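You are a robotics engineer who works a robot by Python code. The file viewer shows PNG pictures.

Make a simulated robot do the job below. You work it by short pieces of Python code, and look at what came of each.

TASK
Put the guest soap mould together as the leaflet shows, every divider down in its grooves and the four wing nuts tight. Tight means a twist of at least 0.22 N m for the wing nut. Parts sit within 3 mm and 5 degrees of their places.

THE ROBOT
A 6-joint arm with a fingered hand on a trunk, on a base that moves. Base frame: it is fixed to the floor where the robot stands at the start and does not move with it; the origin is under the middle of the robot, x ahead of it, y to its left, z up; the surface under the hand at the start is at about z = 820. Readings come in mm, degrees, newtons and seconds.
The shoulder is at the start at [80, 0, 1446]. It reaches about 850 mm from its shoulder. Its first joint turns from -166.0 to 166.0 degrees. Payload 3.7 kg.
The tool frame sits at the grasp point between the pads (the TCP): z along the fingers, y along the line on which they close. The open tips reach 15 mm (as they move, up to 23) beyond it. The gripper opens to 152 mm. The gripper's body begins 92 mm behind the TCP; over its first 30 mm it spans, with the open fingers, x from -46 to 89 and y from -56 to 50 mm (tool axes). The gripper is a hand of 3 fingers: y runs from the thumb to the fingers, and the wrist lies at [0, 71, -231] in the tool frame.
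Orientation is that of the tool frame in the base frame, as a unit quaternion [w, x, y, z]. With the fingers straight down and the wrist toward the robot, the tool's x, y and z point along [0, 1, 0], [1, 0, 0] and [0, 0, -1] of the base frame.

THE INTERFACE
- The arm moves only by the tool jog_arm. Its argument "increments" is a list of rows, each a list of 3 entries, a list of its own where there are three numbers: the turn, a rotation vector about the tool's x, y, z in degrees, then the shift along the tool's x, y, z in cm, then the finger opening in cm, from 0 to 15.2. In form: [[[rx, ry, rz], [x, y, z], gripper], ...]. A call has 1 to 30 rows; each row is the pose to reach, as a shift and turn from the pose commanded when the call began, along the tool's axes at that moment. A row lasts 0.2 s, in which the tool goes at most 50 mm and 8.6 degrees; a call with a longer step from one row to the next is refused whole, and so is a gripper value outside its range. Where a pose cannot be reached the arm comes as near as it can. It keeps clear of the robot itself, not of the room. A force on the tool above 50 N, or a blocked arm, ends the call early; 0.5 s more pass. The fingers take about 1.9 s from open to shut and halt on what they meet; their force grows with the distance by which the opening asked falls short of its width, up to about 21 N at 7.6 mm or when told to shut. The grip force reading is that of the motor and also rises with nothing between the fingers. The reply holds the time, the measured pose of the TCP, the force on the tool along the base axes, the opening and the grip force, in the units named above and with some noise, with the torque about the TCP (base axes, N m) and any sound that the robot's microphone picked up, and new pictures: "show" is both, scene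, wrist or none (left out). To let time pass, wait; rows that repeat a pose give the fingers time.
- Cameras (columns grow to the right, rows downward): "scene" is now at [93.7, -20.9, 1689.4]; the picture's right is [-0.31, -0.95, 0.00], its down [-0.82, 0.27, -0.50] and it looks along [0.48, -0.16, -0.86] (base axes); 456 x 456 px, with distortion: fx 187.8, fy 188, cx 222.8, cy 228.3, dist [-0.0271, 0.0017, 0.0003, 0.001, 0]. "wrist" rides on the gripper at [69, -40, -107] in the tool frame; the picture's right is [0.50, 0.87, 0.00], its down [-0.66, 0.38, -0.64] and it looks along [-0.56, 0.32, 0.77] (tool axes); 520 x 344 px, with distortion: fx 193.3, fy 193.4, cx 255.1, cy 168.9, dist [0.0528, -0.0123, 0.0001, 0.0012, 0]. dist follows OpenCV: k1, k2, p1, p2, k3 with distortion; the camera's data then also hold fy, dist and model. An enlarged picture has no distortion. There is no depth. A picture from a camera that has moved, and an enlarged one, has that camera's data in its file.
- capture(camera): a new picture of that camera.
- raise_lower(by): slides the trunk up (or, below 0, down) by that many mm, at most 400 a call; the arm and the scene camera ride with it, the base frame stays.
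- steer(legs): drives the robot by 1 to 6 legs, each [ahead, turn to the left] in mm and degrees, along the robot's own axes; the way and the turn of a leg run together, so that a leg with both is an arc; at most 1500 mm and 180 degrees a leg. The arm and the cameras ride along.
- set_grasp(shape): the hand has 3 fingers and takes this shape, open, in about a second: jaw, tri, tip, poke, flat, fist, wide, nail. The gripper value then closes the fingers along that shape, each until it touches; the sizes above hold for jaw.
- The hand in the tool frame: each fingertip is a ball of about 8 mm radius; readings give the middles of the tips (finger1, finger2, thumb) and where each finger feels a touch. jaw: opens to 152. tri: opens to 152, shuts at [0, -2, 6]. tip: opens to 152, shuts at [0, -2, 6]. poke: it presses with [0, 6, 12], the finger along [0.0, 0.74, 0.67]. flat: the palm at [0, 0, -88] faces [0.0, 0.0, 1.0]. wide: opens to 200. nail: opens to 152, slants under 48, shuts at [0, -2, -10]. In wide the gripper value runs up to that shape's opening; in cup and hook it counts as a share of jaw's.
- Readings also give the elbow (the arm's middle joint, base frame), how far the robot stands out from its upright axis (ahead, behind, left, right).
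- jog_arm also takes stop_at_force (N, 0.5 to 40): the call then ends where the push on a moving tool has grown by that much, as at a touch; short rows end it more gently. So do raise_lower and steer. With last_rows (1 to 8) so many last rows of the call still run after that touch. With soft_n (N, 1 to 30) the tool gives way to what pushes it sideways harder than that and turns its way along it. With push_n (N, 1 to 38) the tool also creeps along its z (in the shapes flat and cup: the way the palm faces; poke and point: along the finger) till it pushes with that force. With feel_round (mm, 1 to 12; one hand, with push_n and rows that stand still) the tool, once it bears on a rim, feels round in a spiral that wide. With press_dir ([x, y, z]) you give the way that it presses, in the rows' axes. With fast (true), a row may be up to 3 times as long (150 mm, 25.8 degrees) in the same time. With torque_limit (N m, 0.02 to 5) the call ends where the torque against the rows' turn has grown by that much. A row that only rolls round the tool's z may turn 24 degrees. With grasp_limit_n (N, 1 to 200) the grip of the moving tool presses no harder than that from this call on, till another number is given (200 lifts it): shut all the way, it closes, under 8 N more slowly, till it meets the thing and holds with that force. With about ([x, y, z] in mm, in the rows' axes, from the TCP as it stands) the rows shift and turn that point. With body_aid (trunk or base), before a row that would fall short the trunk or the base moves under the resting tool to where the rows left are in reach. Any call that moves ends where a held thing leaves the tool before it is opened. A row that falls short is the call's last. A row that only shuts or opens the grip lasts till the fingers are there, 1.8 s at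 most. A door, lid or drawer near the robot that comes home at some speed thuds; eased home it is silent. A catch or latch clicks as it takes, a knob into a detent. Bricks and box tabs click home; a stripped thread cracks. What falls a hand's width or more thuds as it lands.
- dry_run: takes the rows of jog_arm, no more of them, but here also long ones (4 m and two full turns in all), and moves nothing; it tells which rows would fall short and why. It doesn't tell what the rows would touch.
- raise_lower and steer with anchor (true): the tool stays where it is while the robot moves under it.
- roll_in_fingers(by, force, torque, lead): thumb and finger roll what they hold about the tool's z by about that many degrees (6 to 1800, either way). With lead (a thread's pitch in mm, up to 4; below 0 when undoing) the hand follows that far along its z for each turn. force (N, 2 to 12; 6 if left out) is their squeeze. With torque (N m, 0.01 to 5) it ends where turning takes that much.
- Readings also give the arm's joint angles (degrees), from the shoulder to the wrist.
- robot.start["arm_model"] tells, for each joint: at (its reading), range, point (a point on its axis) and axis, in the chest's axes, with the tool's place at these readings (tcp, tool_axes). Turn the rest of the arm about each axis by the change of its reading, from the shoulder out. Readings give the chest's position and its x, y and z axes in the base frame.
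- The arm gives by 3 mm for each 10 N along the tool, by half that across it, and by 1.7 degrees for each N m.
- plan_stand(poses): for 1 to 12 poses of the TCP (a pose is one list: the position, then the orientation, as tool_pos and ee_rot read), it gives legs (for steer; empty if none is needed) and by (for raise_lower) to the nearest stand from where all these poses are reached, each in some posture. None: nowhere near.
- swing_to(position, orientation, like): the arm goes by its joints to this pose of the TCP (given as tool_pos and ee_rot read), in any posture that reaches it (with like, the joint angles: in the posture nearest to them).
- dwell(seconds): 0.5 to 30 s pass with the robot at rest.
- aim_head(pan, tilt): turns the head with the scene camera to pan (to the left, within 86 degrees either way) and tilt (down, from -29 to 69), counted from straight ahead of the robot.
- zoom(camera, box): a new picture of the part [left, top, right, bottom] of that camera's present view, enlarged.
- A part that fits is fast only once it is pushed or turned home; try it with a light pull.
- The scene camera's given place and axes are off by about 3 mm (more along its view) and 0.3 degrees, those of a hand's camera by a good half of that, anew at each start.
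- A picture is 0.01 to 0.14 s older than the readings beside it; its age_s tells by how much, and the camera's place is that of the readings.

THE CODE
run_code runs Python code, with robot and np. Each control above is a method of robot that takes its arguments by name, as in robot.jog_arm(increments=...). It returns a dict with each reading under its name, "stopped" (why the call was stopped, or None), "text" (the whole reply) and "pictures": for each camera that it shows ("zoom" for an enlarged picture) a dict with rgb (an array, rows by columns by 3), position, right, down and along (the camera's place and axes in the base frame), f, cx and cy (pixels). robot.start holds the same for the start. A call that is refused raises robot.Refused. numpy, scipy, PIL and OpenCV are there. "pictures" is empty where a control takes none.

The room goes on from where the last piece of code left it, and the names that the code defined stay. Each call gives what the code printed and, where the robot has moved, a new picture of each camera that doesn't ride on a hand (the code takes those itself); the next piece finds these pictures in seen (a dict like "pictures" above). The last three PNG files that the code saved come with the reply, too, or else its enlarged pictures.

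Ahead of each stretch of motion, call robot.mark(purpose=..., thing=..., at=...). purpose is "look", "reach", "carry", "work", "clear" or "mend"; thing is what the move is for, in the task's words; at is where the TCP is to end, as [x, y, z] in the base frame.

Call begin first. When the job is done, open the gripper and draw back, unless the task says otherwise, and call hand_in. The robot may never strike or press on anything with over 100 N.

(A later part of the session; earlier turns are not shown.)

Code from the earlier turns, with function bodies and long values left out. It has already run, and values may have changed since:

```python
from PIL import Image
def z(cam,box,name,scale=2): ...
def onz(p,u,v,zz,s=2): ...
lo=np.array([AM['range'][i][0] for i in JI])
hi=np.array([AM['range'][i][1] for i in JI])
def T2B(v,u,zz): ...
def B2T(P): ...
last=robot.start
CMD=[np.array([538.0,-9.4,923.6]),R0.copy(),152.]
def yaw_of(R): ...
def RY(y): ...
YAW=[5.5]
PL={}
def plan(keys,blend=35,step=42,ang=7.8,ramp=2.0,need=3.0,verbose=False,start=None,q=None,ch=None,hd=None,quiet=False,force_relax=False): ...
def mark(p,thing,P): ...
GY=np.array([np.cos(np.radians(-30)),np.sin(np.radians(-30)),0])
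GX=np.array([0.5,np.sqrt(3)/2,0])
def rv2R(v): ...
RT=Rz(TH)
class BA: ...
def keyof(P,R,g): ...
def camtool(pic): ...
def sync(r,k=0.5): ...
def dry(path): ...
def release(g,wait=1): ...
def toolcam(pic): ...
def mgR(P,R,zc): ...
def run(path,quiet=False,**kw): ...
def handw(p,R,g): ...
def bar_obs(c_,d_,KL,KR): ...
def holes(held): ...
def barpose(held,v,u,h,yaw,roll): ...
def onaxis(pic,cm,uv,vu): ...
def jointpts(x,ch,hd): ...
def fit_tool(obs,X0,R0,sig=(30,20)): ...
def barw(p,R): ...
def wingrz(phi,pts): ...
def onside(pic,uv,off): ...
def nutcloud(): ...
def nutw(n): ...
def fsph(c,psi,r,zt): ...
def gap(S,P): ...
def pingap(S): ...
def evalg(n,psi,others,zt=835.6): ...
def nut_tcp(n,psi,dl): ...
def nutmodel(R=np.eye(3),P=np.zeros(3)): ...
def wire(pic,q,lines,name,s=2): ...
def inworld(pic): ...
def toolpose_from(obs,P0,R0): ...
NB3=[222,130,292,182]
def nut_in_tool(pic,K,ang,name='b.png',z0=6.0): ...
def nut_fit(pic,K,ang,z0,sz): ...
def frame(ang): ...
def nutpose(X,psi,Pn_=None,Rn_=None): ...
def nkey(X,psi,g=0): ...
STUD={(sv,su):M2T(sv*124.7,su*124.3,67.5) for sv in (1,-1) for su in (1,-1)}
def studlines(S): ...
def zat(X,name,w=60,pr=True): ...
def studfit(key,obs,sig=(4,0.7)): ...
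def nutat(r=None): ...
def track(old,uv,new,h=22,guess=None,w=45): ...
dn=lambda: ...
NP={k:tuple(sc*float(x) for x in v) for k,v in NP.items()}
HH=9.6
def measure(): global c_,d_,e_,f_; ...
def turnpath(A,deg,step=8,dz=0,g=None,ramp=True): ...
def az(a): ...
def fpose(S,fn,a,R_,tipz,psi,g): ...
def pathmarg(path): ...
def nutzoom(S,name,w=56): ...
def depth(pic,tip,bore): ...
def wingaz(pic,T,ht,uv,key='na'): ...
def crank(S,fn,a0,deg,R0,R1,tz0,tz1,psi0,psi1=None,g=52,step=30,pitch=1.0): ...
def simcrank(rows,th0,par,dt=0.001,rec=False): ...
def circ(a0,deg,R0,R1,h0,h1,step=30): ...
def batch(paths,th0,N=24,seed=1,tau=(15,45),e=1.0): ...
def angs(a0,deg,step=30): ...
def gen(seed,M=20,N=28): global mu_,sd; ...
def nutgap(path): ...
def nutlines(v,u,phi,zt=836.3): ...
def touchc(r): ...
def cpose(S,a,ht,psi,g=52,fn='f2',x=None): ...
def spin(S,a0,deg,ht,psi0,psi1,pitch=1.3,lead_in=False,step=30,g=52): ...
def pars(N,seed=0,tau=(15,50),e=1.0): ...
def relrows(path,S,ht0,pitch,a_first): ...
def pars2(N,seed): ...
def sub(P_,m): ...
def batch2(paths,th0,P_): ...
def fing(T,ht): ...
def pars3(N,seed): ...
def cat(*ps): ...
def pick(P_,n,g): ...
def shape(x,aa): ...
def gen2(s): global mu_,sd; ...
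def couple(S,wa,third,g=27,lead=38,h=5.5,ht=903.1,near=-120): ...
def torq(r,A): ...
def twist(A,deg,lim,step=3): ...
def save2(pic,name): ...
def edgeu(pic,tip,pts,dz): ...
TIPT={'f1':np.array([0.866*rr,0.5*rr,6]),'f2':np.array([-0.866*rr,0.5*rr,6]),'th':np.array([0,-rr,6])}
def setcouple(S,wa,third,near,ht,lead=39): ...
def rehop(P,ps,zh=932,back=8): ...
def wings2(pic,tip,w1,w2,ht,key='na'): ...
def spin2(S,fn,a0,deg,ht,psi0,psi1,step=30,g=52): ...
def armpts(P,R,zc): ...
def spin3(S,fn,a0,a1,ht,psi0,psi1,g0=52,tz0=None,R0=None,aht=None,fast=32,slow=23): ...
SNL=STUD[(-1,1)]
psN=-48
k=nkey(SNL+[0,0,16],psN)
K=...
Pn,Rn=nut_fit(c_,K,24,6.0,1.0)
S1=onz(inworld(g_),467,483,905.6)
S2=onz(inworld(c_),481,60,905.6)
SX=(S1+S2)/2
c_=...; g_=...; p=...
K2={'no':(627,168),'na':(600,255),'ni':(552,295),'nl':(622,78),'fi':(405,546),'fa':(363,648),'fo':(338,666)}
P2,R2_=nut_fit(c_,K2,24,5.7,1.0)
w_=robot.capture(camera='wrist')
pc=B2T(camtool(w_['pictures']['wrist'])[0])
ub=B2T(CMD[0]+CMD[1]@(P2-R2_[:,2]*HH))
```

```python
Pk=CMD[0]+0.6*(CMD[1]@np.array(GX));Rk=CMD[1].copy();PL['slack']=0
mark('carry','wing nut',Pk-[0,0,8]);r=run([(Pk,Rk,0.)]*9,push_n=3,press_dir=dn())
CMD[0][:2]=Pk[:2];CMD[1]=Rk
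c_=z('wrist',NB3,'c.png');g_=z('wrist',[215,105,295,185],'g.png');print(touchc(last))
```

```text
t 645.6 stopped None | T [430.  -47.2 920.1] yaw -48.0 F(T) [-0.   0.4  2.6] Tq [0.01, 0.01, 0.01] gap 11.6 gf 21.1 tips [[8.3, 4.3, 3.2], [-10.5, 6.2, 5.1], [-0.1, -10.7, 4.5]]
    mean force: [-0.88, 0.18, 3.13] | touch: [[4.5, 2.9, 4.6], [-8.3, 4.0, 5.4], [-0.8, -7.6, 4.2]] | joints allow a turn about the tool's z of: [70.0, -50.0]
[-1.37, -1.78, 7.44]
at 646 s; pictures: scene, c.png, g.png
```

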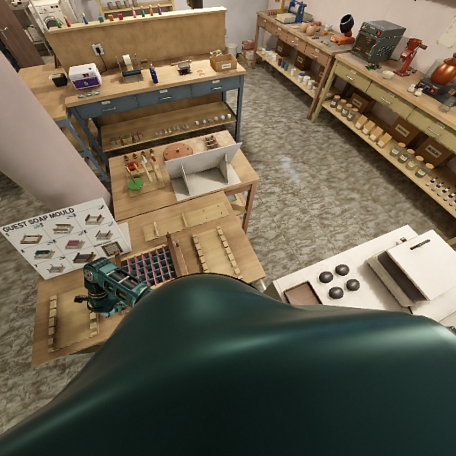

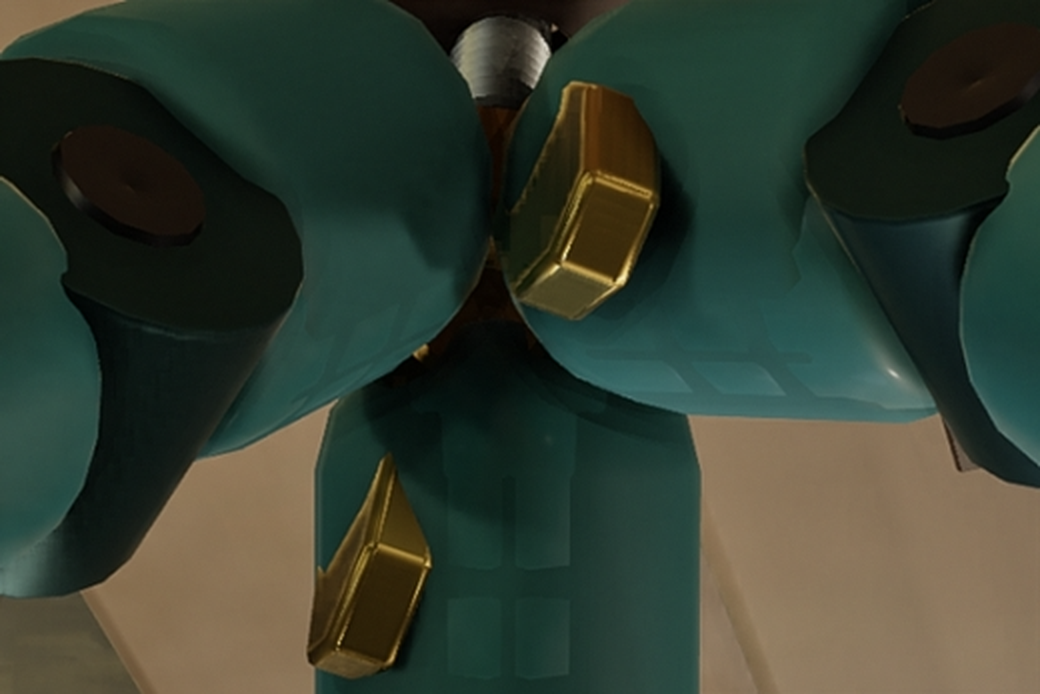

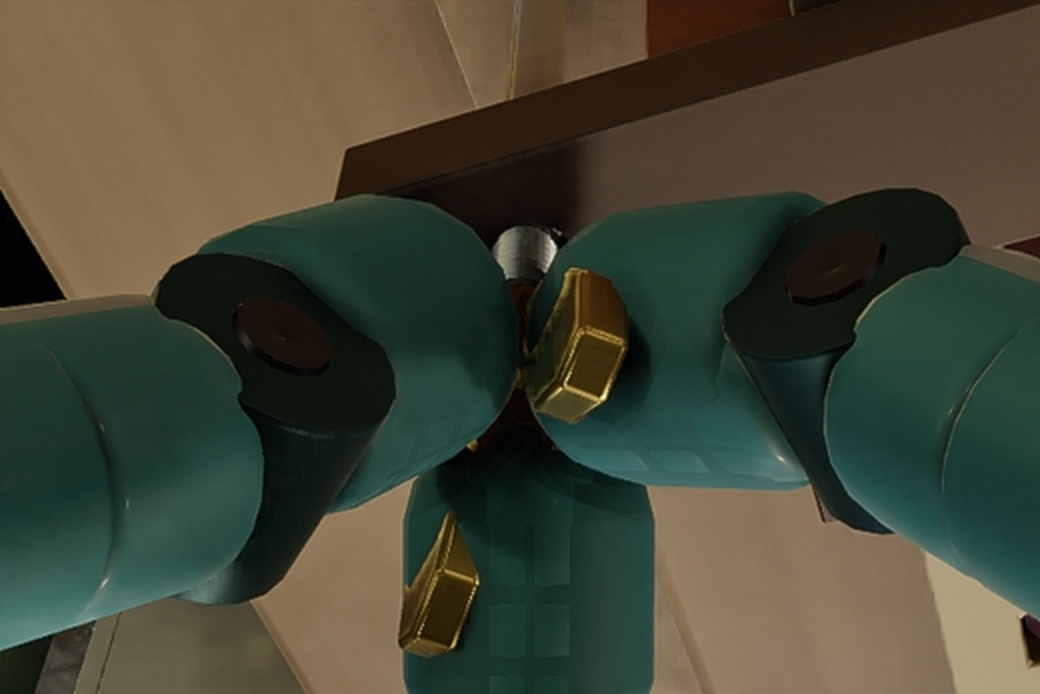

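```python
g_=z('wrist',[232,108,282,146],'g.png')
a_=np.asarray(g_['rgb']).astype(float);Image.fromarray(np.clip((a_/255)**0.55*255,0,255).astype('uint8')).resize((1040,694),Image.LANCZOS).save('g.png')
a_=np.asarray(c_['rgb']).astype(float);Image.fromarray(np.clip((a_/255)**0.5*255,0,255).astype('uint8')).resize((1040,694),Image.LANCZOS).save('c.png')
h_=z('wrist',[240,132,270,164],'h.png');a_=np.asarray(h_['rgb']).astype(float);Image.fromarray(np.clip((a_/255)**0.45*255,0,255).astype('uint8')).resize((1040,694),Image.LANCZOS).save('h.png')
```

```text
at 646 s; pictures: g.png, c.png, h.png
```

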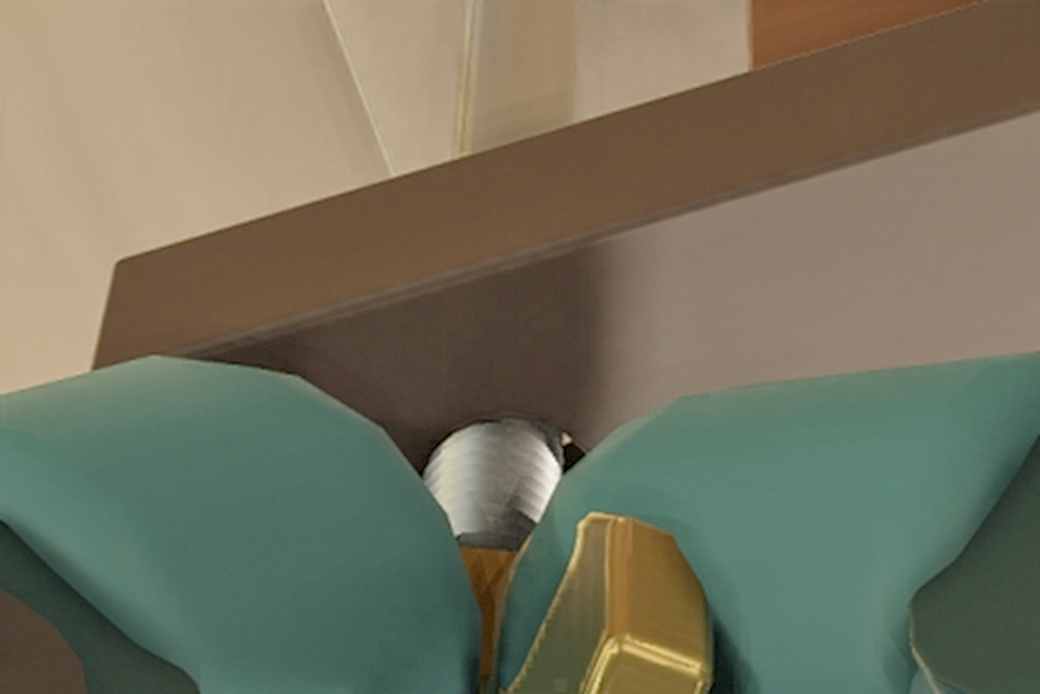

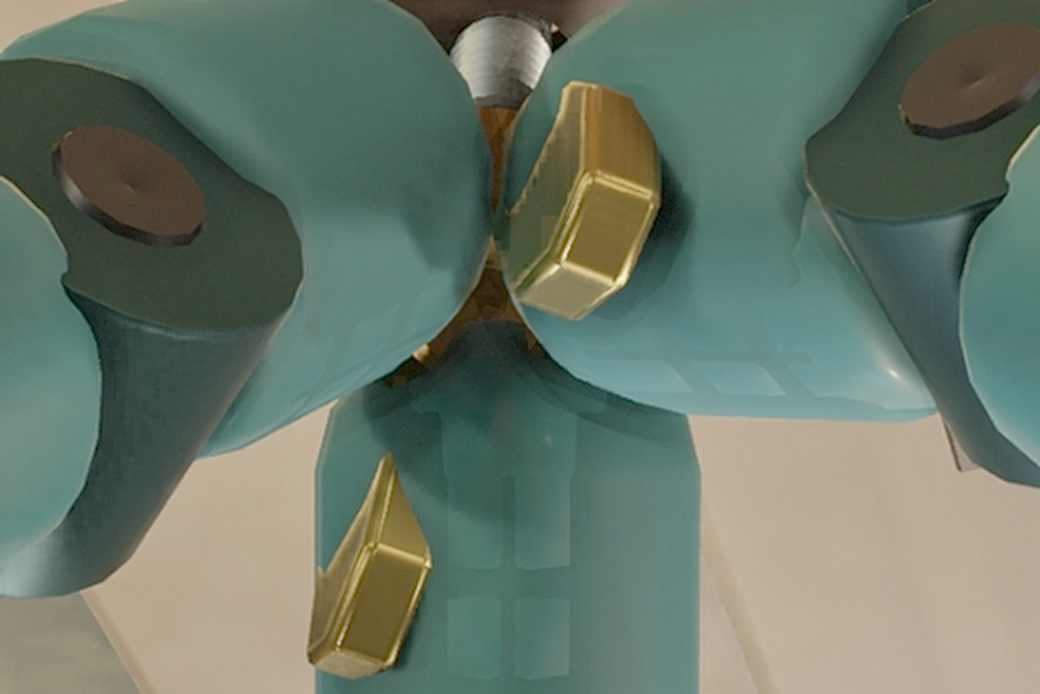

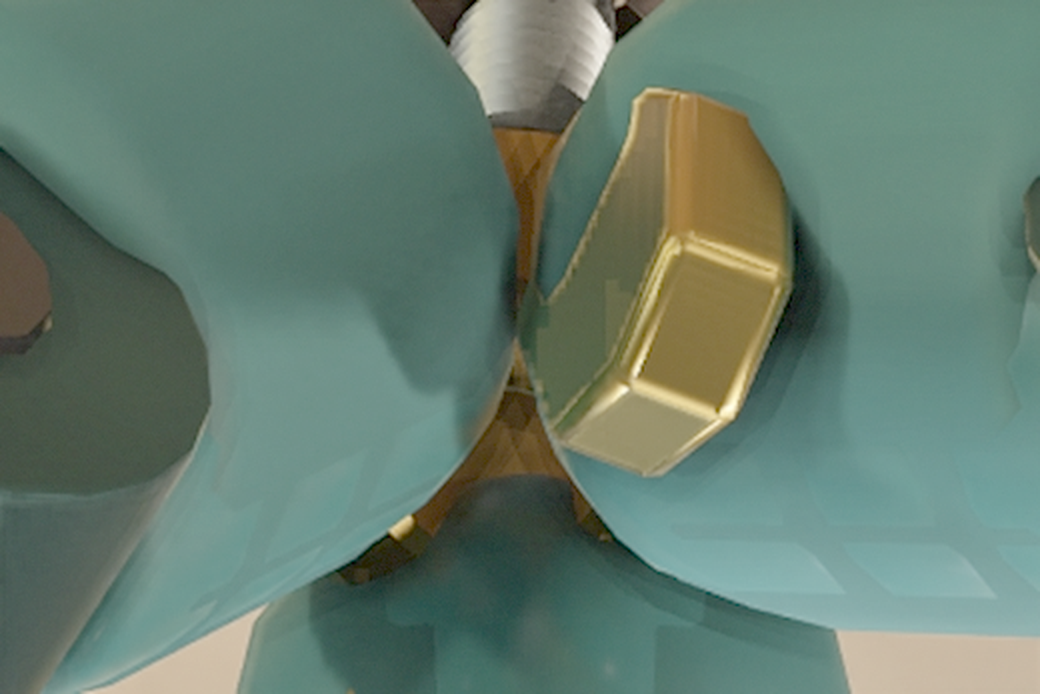

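```python
w_=robot.capture(camera='wrist');pc=B2T(camtool(w_['pictures']['wrist'])[0]);print(pc,B2T(last['tool_pos']),B2T(CMD[0]))
CMD[0][2]=(pc[2]+last['tool_pos'][2])/2
Cs=[CMD[0].copy(),CMD[1].copy()];qn=inworld(g_)
CMD[0]=T2B(432.4,-45.0,937.85);qh=inworld(g_);CMD[0]=Cs[0].copy()
T0=onz(qh,467,483,905.6)
def line_u(q,a,b,zz,v):
    A_,B_=onz(q,*a,zz),onz(q,*b,zz);return A_[1]+(B_[1]-A_[1])*(v-A_[0])/(B_[0]-A_[0])
d1=onz(qn,118,262,883)-onz(qh,139,138,883);du=line_u(qn,(250,338),(1040,105),893.5,430)-line_u(qh,(115,238),(925,0),893.5,430);dh=onz(qn,500,417,893.5)-onz(qh,495,272,893.5)
print('hover tip',T0,'shift by corner',d1,'by edge u',du,'by hole rim',dh)
K3={'no':(625,186),'na':(592,272),'ni':(546,310),'nl':(616,91),'fi':(403,553),'fa':(360,653),'fo':(335,672)}
P3,R3=nut_fit(c_,K3,24,5.0,1.0)
def nutfit2(pic,K,P0,R0,sz,sa):
    return fit_tool([(pic,NP[k],uv) for k,uv in K.items()],P0,R0,sig=(np.array([8,8,sz]),sa))
P3,R3=nutfit2(c_,dict(K3,c=(484,325)),Pn-[0,0,1.2],Rn,1.0,4)
St=T0+[(d1[0]+dh[0])/2,(d1[1]+du+dh[1])/3,0]
ub=B2T(CMD[0]+CMD[1]@(P3-R3[:,2]*HH));print('stud - underside',(St-ub).round(2).tolist(),'axis',(RT.T@CMD[1]@R3[:,2]).round(3).tolist(),'camera side',az(psN+120))
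wire(c_,toolcam(c_),nutmodel(R3,P3)+[ (CMD[1].T@((RT@l.T).T-CMD[0]).T).T for l in studlines(St)],'c.png')
```

```text
[431.2 -45.2 920.5] [430.  -47.2 920.1] [432.3 -46.1 920.1]
hover tip [429.8 -46.6 905.6] shift by corner [2.  1.6 0. ] by edge u 1.4406605828477979 by hole rim [1.6 1.7 0. ]
in G [-1.75, -0.95, 5.67] rot about GX,GY,z [6.06, 2.07, -0.34] rms 2.04
in G [-0.89, -1.09, 5.44] rot about GX,GY,z [1.6, -0.5, -0.48] rms 2.94
stud - underside [0.59, 1.73, 0.27] axis [-0.017, -0.024, 1.0] camera side [0.3 1.  0. ]
at 646 s; pictures: c.png
```

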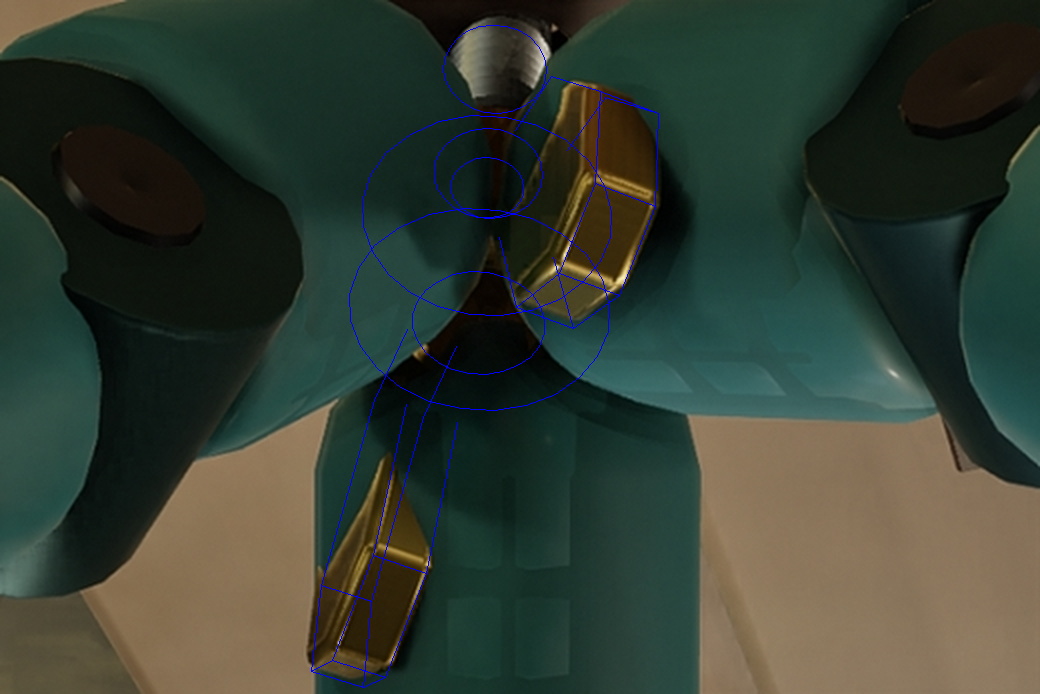

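```python
P0_=CMD[0].copy();Rk=CMD[1].copy();sh_=T2B(0.45,1.6,0);PL['slack']=0
mark('carry','wing nut',P0_+sh_-[0,0,8]);r=run([(P0_+[0,0,1.8],Rk,0.),(P0_+sh_+[0,0,2.0],Rk,0.),(P0_+sh_+[0,0,1.4],Rk,0.)],quiet=True)
Pk=CMD[0].copy();r=run([(Pk,Rk,0.)]*8,push_n=3,press_dir=dn())
CMD[0][:2]=Pk[:2];CMD[1]=Rk;SX=St.copy()
c_=z('wrist',NB3,'c.png');g_=z('wrist',[215,105,295,185],'g.png');print(touchc(last))
```

```text
t 648.8 stopped None | T [432.7 -45.2 913.7] yaw -48.1 F(T) [ 0.2 -0.6  1.9] Tq [-0.0, 0.01, 0.01] gap 11.4 gf 21.3 tips [[8.2, 4.7, 4.4], [-10.5, 6.2, 5.1], [0.3, -9.1, 4.4]]
    mean force: [0.14, 0.05, 0.07] | touch: [[4.0, 3.3, 4.2], [-7.9, 2.9, 5.1], [-0.5, -7.4, 3.7]] | joints allow a turn about the tool's z of: [70.0, -270.0]
[-1.39, -1.31, 6.98]
at 649 s; pictures: scene, c.png, g.png
```

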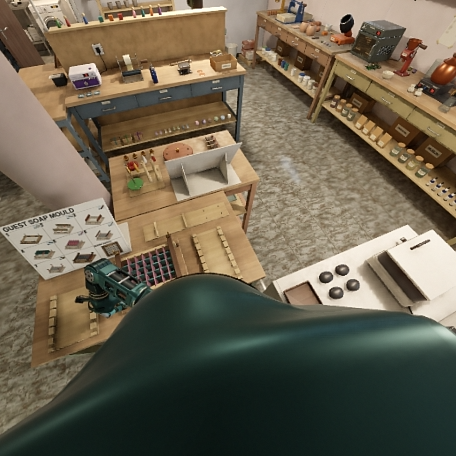

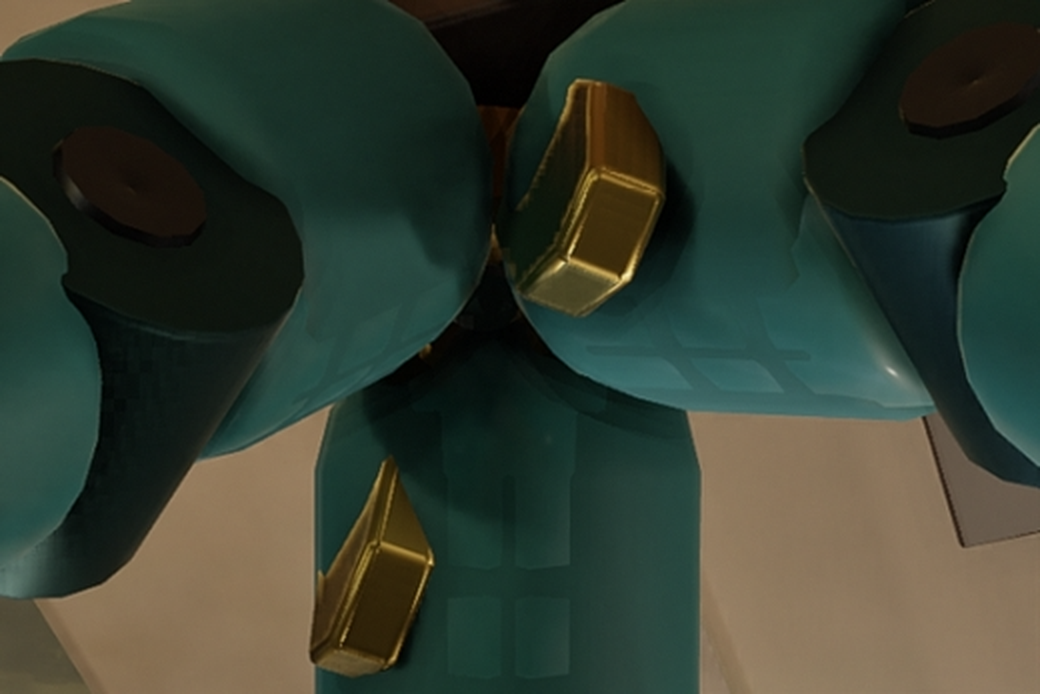

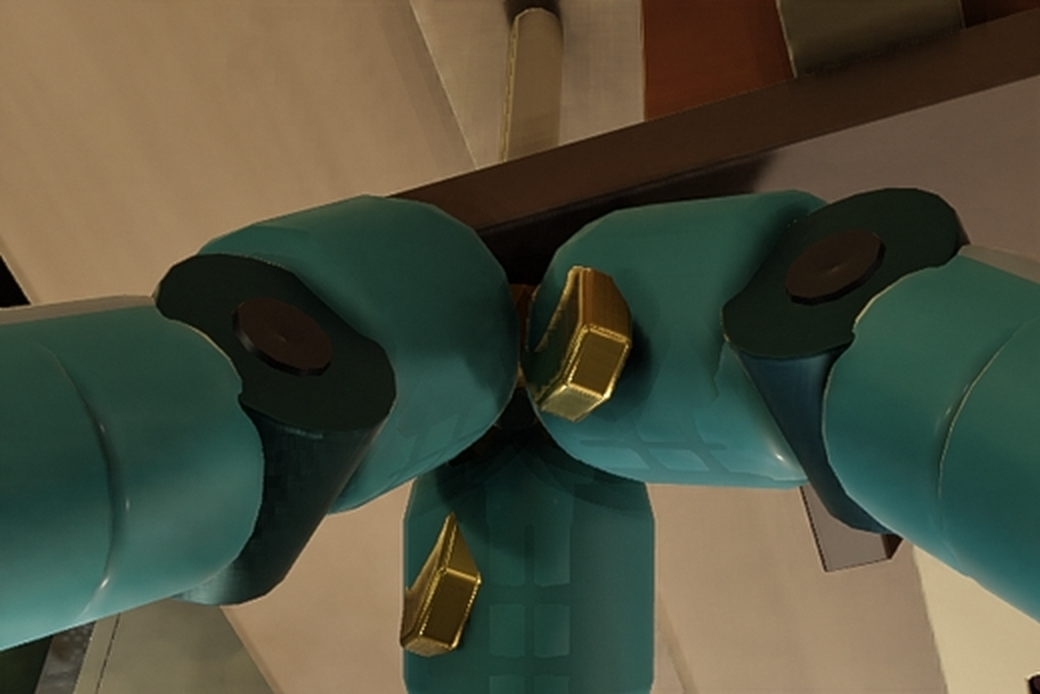

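```python
A=-0.7*np.array(GX)-0.9*np.array(GY)+[0,0,8];print(B2T(CMD[0]+CMD[1]@A),SX)
p=turnpath(A,56);print(mgR(B2T(p[-1][0]),p[-1][1],1471),dry(p))
mark('work','wing nut',p[-1][0]);Pk,Rk=p[-1][0].copy(),p[-1][1].copy();PL['slack']=0
r=run(p,push_n=3,press_dir=dn(),torque_limit=0.2)
if not r['stopped']:
    CMD[0][:2]=Pk[:2];CMD[1]=Rk;release(28)
w_=robot.capture(camera='wrist');pc=B2T(camtool(w_['pictures']['wrist'])[0]);print(pc,B2T(CMD[0]));CMD[0][2]=(pc[2]+last['tool_pos'][2])/2
g_=z('wrist',[222,115,286,175],'g.png')
```

```text
[431.4 -45.4 905.8] [431.6 -45.  905.6]
(26, 87) True
t 650.9 stopped None | T [431.3 -46.8 912.9] yaw -104.1 F(T) [-0.8  0.   3.4] Tq [0.03, 0.04, 0.01] gap 11.6 gf 20.9 tips [[8.0, 4.3, 3.5], [-10.5, 6.2, 5.1], [0.4, -10.1, 5.6]]
    touch: [[3.9, 3.3, 4.1], [-7.6, 4.3, 5.4], [-0.8, -7.7, 5.3]] | joints allow a turn about the tool's z of: [20.0, -110.0]
t 652.4 stopped None | T [430.9 -47.2 911.5] yaw -104.0 F(T) [ 0.  -0.3  0.4] Tq [-0.01, -0.0, -0.02] gap 28.3 gf 0.1 tips [[18.1, 9.6, 6.3], [-19.7, 12.4, 6.2], [-0.6, -22.3, 5.9]]
    mean force: [0.09, -0.32, 1.41] | touch: [[18.8, 5.1, 15.0], -, -] | joints allow a turn about the tool's z of: [20.0, -110.0]
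[431.3 -46.7 911.6] [432.9 -46.  912.9]
at 652 s; pictures: scene, g.png
```

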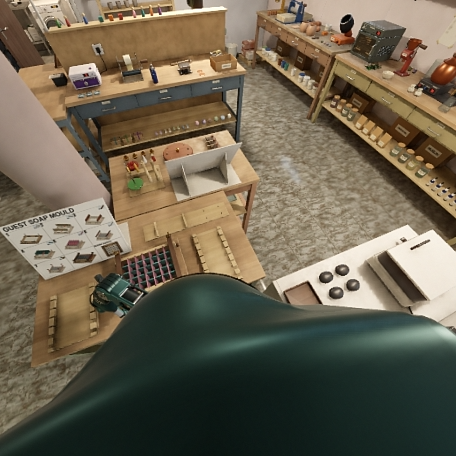

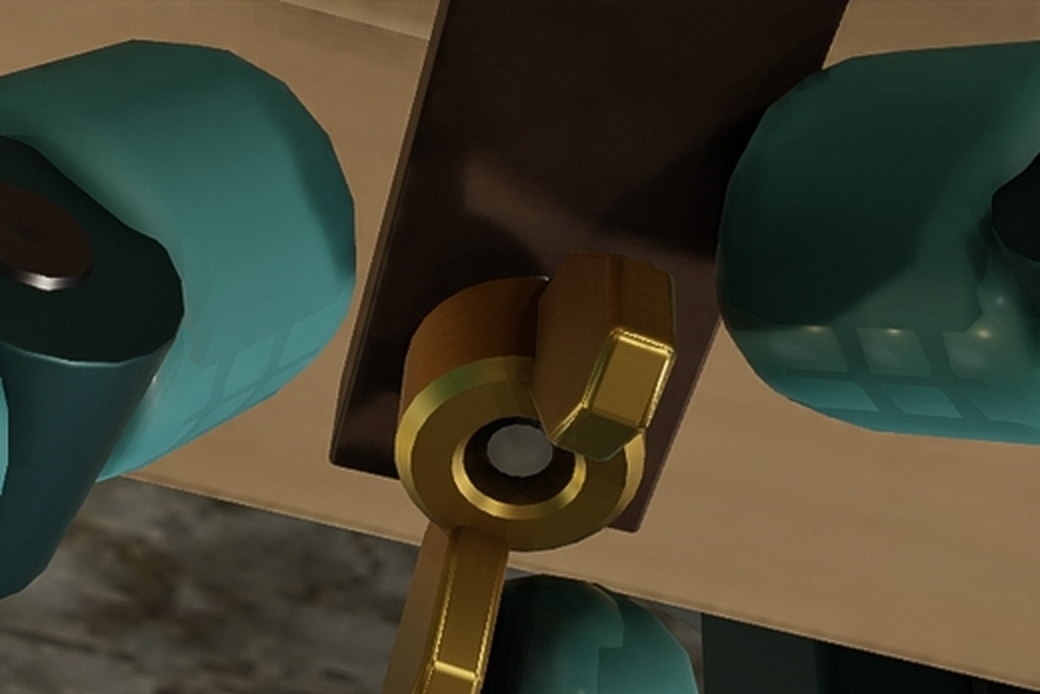

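```python
T_,ht=depth(g_,(519,450),(519,465));ht=907.05;wa=wingaz(g_,T_,ht,(616,421));SX=T_.copy();W0=wa
CX=np.r_[[17.3,18.0,17.9,17.0,17.0,16.9],[6.8,8.2,8.0,6.3,6.3,6.3]]
tip=B2T(CMD[0]+CMD[1]@np.array([0,-22.3,6]))-SX;a0=np.degrees(np.arctan2(tip[1],tip[0]));print(a0,np.hypot(*tip[:2]))
psS=-75;CA=165-1440
pa=spin3(SX,'th',a0,a0-700,ht,-104,psS,g0=28,tz0=CMD[0][2]-6,R0=np.hypot(*tip[:2]),aht=wa+30)
pb=spin3(SX,'th',a0-700,CA,ht+(a0-700-wa-30)/360,psS,psS)
print(len(pa),len(pb),pathmarg(pa+pb));PL['slack']=0
if pathmarg(pa+pb)[0]>2:
    mark('work','wing nut',pb[-1][0]);r=run(pa)
    if not r['stopped'] and np.linalg.norm(r['wrist_force'])<8: r=run(pb)
    c_=nutzoom(SX,'c.png',w=80);d_=nutzoom(SX,'d.png',w=34)
```

```text
stud at [431.06, -45.36, 905.5] stud tip above hub top -1.45 side miss 0.06
wing az -8.3 r 13.8 (14.3)
71.90525260875269 22.27707530496498
27 25 (np.float64(30.6), np.float64(6.9))
t 658.3 stopped None | T [435.9 -61.6 918.5] yaw -74.7 F(T) [-2.3  2.7  0.6] Tq [0.06, -0.0, 0.0] gap 52.8 gf 0.0 tips [[29.7, 17.2, 5.8], [-29.1, 16.7, 6.5], [-0.6, -38.9, 6.1]]
    touch: [-, -, [4.3, -33.2, 6.6]] | joints allow a turn about the tool's z of: [50.0, -70.0]
t 664.1 stopped None | T [421.  -75.1 916.8] yaw -74.7 F(T) [-1.1 -1.7  0.4] Tq [0.0, -0.02, 0.07] gap 51.4 gf 0.1 tips [[29.7, 17.2, 5.8], [-29.1, 16.7, 6.5], [0.1, -35.6, 6.2]]
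    touch: [-, -, [6.6, -41.2, 1.0]] | joints allow a turn about the tool's z of: [50.0, -60.0]
at 664 s; pictures: scene, c.png, d.png
```

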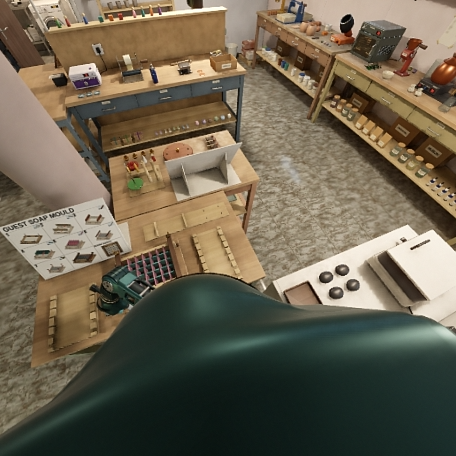

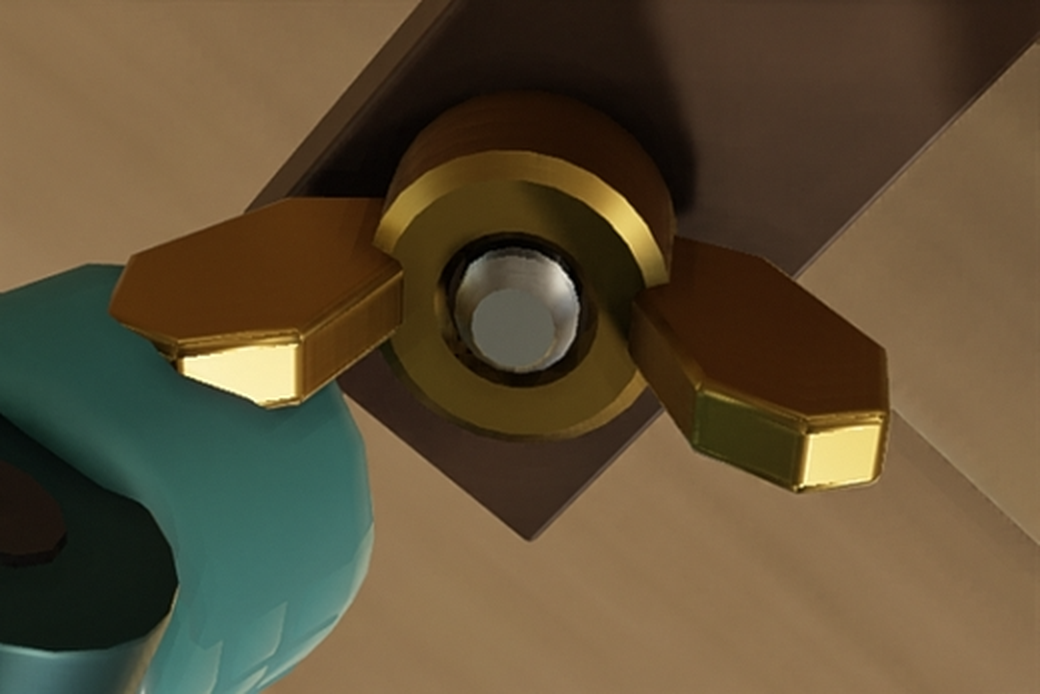

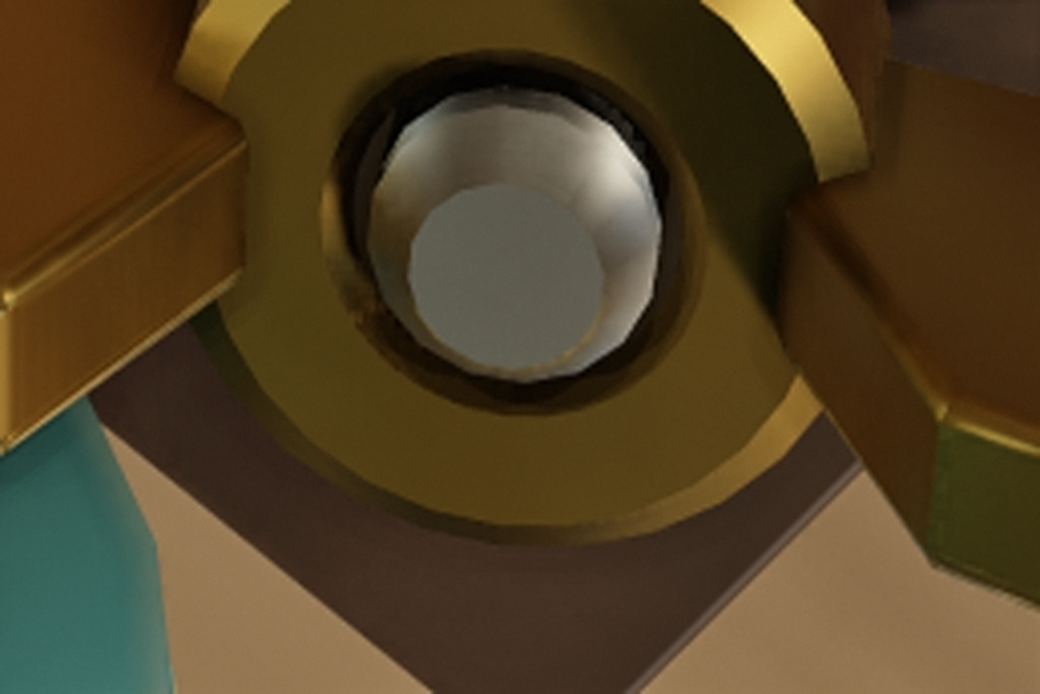

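```python
T_,ht=depth(d_,(507,275),(514,231.5));ht=903.45;T_,wa=wings2(c_,(512,329),(178,365),(800,457),ht);print('total',56+W0-(wa-1440))
SX=(SX+T_)/2;CX=np.r_[[16.3,17.3,17.8,17.0,17.0,16.2],[6.8,8.2,8.0,6.3,6.3,6.3]]
path,CA2=spin2(SX,'th',165,175,ht,psS,psS,step=13);print(pathmarg(path))
mark('work','wing nut',path[-1][0]);r=run(path,stop_at_force=9.5)
c_=nutzoom(SX,'c.png',w=80)
e_=zat(STUD[(1,1)]-[0,0,8],'e.png',w=60)
```

```text
stud at [430.59, -44.26, 905.5] stud tip above hub top 2.13 side miss 0.05
stud [430.4 -44.3 905.5] wing az 125.9 span 28.5
total 1361.7486379483619
(np.float64(32.8), np.float64(1.0))
t 668.2 stopped stopped in row 16: the force on the tool changed by as much as was asked; the commanded pose now lies on the row's line, as far along as the tool got | T [453.7 -73.  916.1] yaw -74.5 F(T) [-3.2  7.6 -2.6] Tq [-0.0, 0.03, 0.01] gap 50.9 gf 0.0 tips [[29.7, 17.2, 5.8], [-29.1, 16.7, 6.5], [-0.2, -33.8, 5.8]]
    touch: [-, -, [-2.5, -28.9, 5.7]] | joints allow a turn about the tool's z of: [50.0, -60.0] | stopped in row 16: the force on the tool changed by as much as was asked; the commanded pose now lies on the row's line, as far along as the tool got
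e.png expected [[20412.0, -19983.0]]
at 668 s; pictures: scene, c.png, e.png
```

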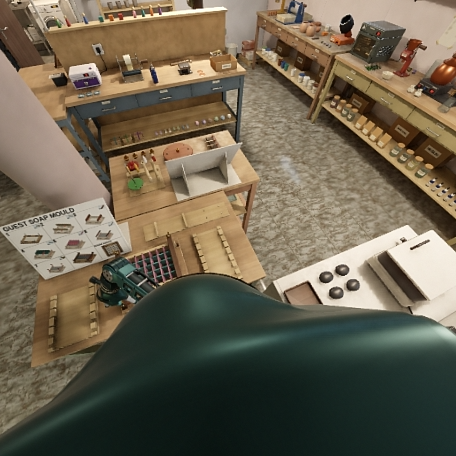

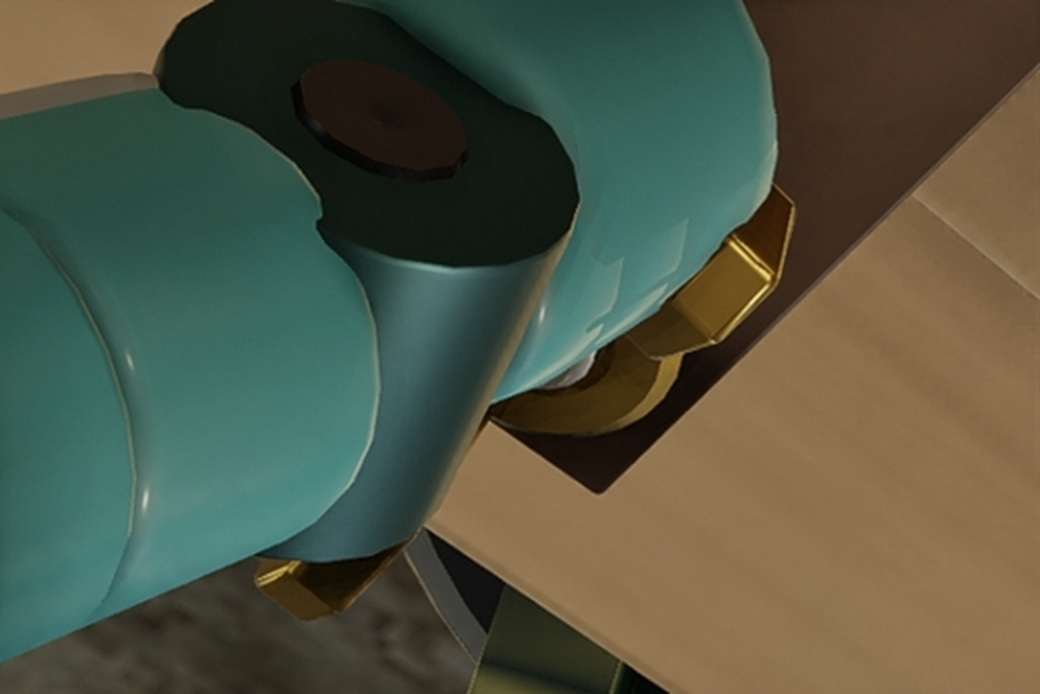

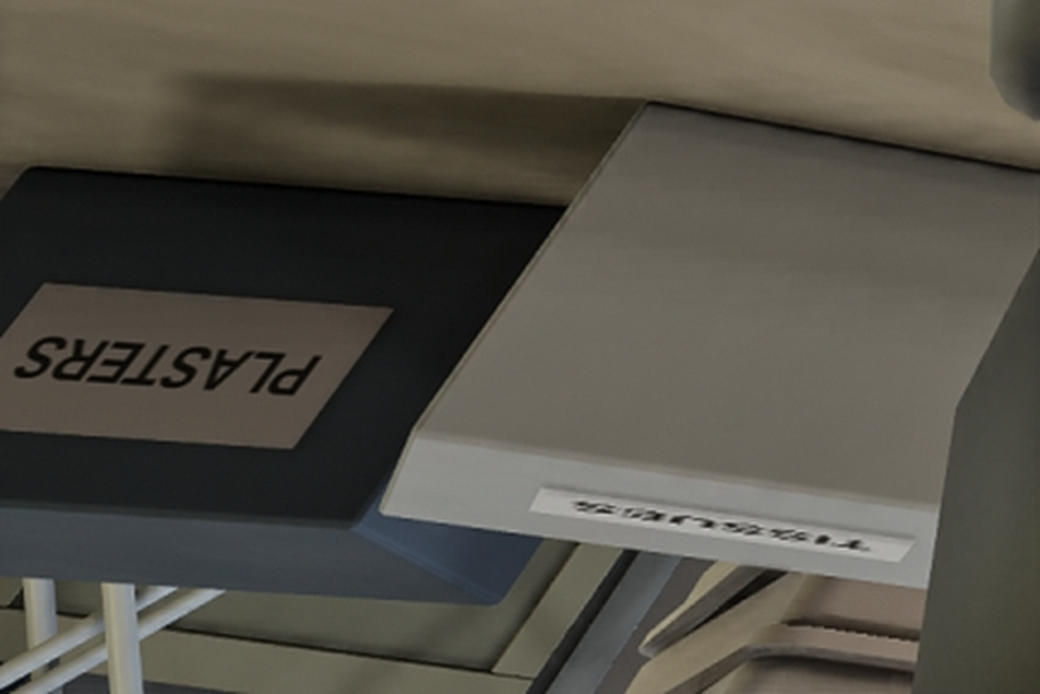

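```python
w_=robot.capture(camera='wrist');pc=B2T(camtool(w_['pictures']['wrist'])[0]);print(pc)
CMD[1]=RY(psS);YAW[0]=psS
q=inworld(c_);W1=onz(q,695,318,903.0+NP['na'][2]);W2=onz(q,312,588,903.0+NP['fa'][2]);wa=np.degrees(np.arctan2(*(W1-W2)[1::-1]));print(W1,W2,wa,(W1+W2)/2,SX)
for ps in (6,2,-2,-10,-30,-60,-90,-110):
    P=np.r_[SX[:2],914.6]+10.85*az(ps-60);print(ps,mgR(P,RY(ps),1471),mgR(P+[0,0,17],RY(ps),1471),mgR(P+[0,0,17],RY(ps),1478))
print(lo,hi)
```

```text
[454.6 -72.1 915.8]
[443.9 -47.7 914.8] [415.9 -43.7 914.8] -8.119657682240803 [429.9 -45.7 914.8] [430.7 -44.8 905.5]
6 (-1, 54) (-5, 59) (-4, 57)
2 (0, 55) (-4, 60) (-3, 58)
-2 (0, 57) (-3, 62) (-1, 60)
-10 (2, 61) (0, 65) (0, 63)
-30 (10, 69) (8, 73) (9, 72)
-60 (27, 81) (24, 85) (25, 83)
-90 (40, 89) (38, 92) (39, 91)
-110 (15, 92) (14, 95) (15, 94)
[-164.  -66.   19. -164. -115. -172.] [164. 124. 147. 164.  55. 172.]
at 668 s; pictures: none, as the robot has not moved
```

```python
ht=903.0;SX=np.array([430.3,-45.2,905.5])
_,psC=couple(SX,wa,'f2',lead=35,near=0);Am=(TIPT['f1']+TIPT['th'])/2
axis_=T2B(*az(51-90));Rc=rv2R(axis_*3.0)@RY(psC);print(psC,RT.T@Rc[:,2])
P=T2B(SX[0],SX[1],ht+5.5)-Rc@Am;print(mgR(B2T(P),Rc,1471),mgR(B2T(P)+[0,0,17.5],Rc,1471))
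kh=keyof(P+[0,0,17.5],Rc,27);P0_=B2T(CMD[0]);b=P0_+4*az(wa+90)
p=plan([(T2B(b[0],b[1],P0_[2]+3),psS,52),(T2B(b[0],b[1],934),psS+6,50),kh],step=12,blend=5,need=0.5)
print([(B2T(x[0]).round().tolist(),round(yaw_of(x[1]))) for x in p],dry(p))
if not PL['relaxed']:
    mark('reach','wing nut',P);r=run(p)
    w_=robot.capture(camera='wrist');r2=dict(last);r2['pictures']=w_['pictures'];sync(r2,0.7)
    c_=z('wrist',[205,95,305,170],'c.png')
```

```text
-3.1196576822408133 [ 0.  0. -1.]
(0, 63) (-2, 67)
!! END OUT OF REACH 0.00023512023716450774 [ -45.4   26.2   68.    31.8 -117.8   53.9]
rows 12 exact lean 3.0 dev 0 slack -99.0 max dq 6.6 qend [ -45.4   26.2   68.    31.8 -117.8   53.9]
would fall short: row 11, 12 (row 11: joint 5 at its end (1 is at the shoulder); short by 2.0 mm and 5.0 degrees; no clear posture reaches the last pose from here; it does with the base 200.0 mm ahead and 0.0 to the left; it does with the tool turned by [15.0, -2.0, 0.0] degrees about the base axes; with body_aid the robot looks for a place from which the rows are in reach)
fingertips at the last pose, as now bent (base frame): [[450.0, -74.0, 927.0], [441.0, -133.0, 924.0], [395.0, -96.0, 924.0]]
[([454.0, -71.0, 918.0], -75), ([454.0, -69.0, 926.0], -72), ([453.0, -68.0, 933.0], -65), ([451.0, -67.0, 934.0], -57), ([449.0, -65.0, 933.0], -50), ([446.0, -63.0, 933.0], -42), ([444.0, -62.0, 933.0], -34), ([442.0, -60.0, 933.0], -26), ([440.0, -58.0, 932.0], -19), ([437.0, -57.0, 932.0], -11), ([436.0, -56.0, 932.0], -5), ([435.0, -55.0, 932.0], -3)] False
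Traceback (most recent call last):
  File "code335", line 9, in <module>
    mark('reach','wing nut',P);r=run(p)
                                 ~~~^^^
  File "code172", line 3, in run
    assert PL.get('slack',0)>-3,'plan not feasible'
           ^^^^^^^^^^^^^^^^^^^^
AssertionError: plan not feasible
at 668 s; pictures: scene
```

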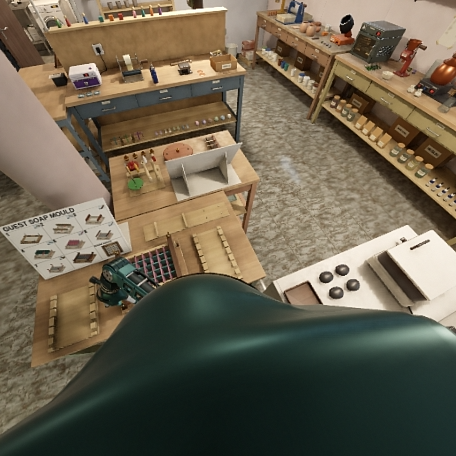

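```python
CMD[0]=T2B(*((pc+B2T(last['tool_pos']))/2))
tip=B2T(CMD[0]+CMD[1]@np.array([0,-34,6]))-SX;a0=np.degrees(np.arctan2(tip[1],tip[0]));R0=np.hypot(*tip[:2]);print(a0,R0)
tz=CMD[0][2]-6;aa=a0-np.array([3,9,16,23,29,33]);PL['slack']=0
path=[fpose(SX,'th',a,R0+(16.5-R0)*min(1,(i+1)/3),tz,psS,52) for i,a in enumerate(aa)]
mark('work','wing nut',path[-1][0]);r=run(path,stop_at_force=8)
c_=nutzoom(SX,'c.png',w=100)
```

```text
20.16484733518667 16.0035051275034
Traceback (most recent call last):
  File "code336", line 4, in <module>
    path=[fpose(SX,'th',a,R0+(16.5-R0)*min(1,(i+1)/3),tz,psS,52) for i,a in enumerate(aa)]
          ~~~~~^^^^^^^^^^^^^^^^^^^^^^^^^^^^^^^^^^^^^^^^^^^^^^^^^
  File "code240", line 3, in fpose
    P=np.r_[S[:2],tipz+6]+R_*az(a)-(8+g/2)*az(psi+FAZ[fn]);return (T2B(*P),RY(psi),float(g))
                                                                           ~~^^^^^
  File "code12", line 45, in RY
    def RY(y): return Ryaw(y+TH)
                      ~~~~^^^^^^
  File "code8", line 13, in Ryaw
    def Ryaw(a): return Rz(a)@R0
                        ~~~~~^~~
ValueError: matmul: Input operand 1 does not have enough dimensions (has 0, gufunc core with signature (n?,k),(k,m?)->(n?,m?) requires 1)
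at 668 s; pictures: none, as the robot has not moved
```

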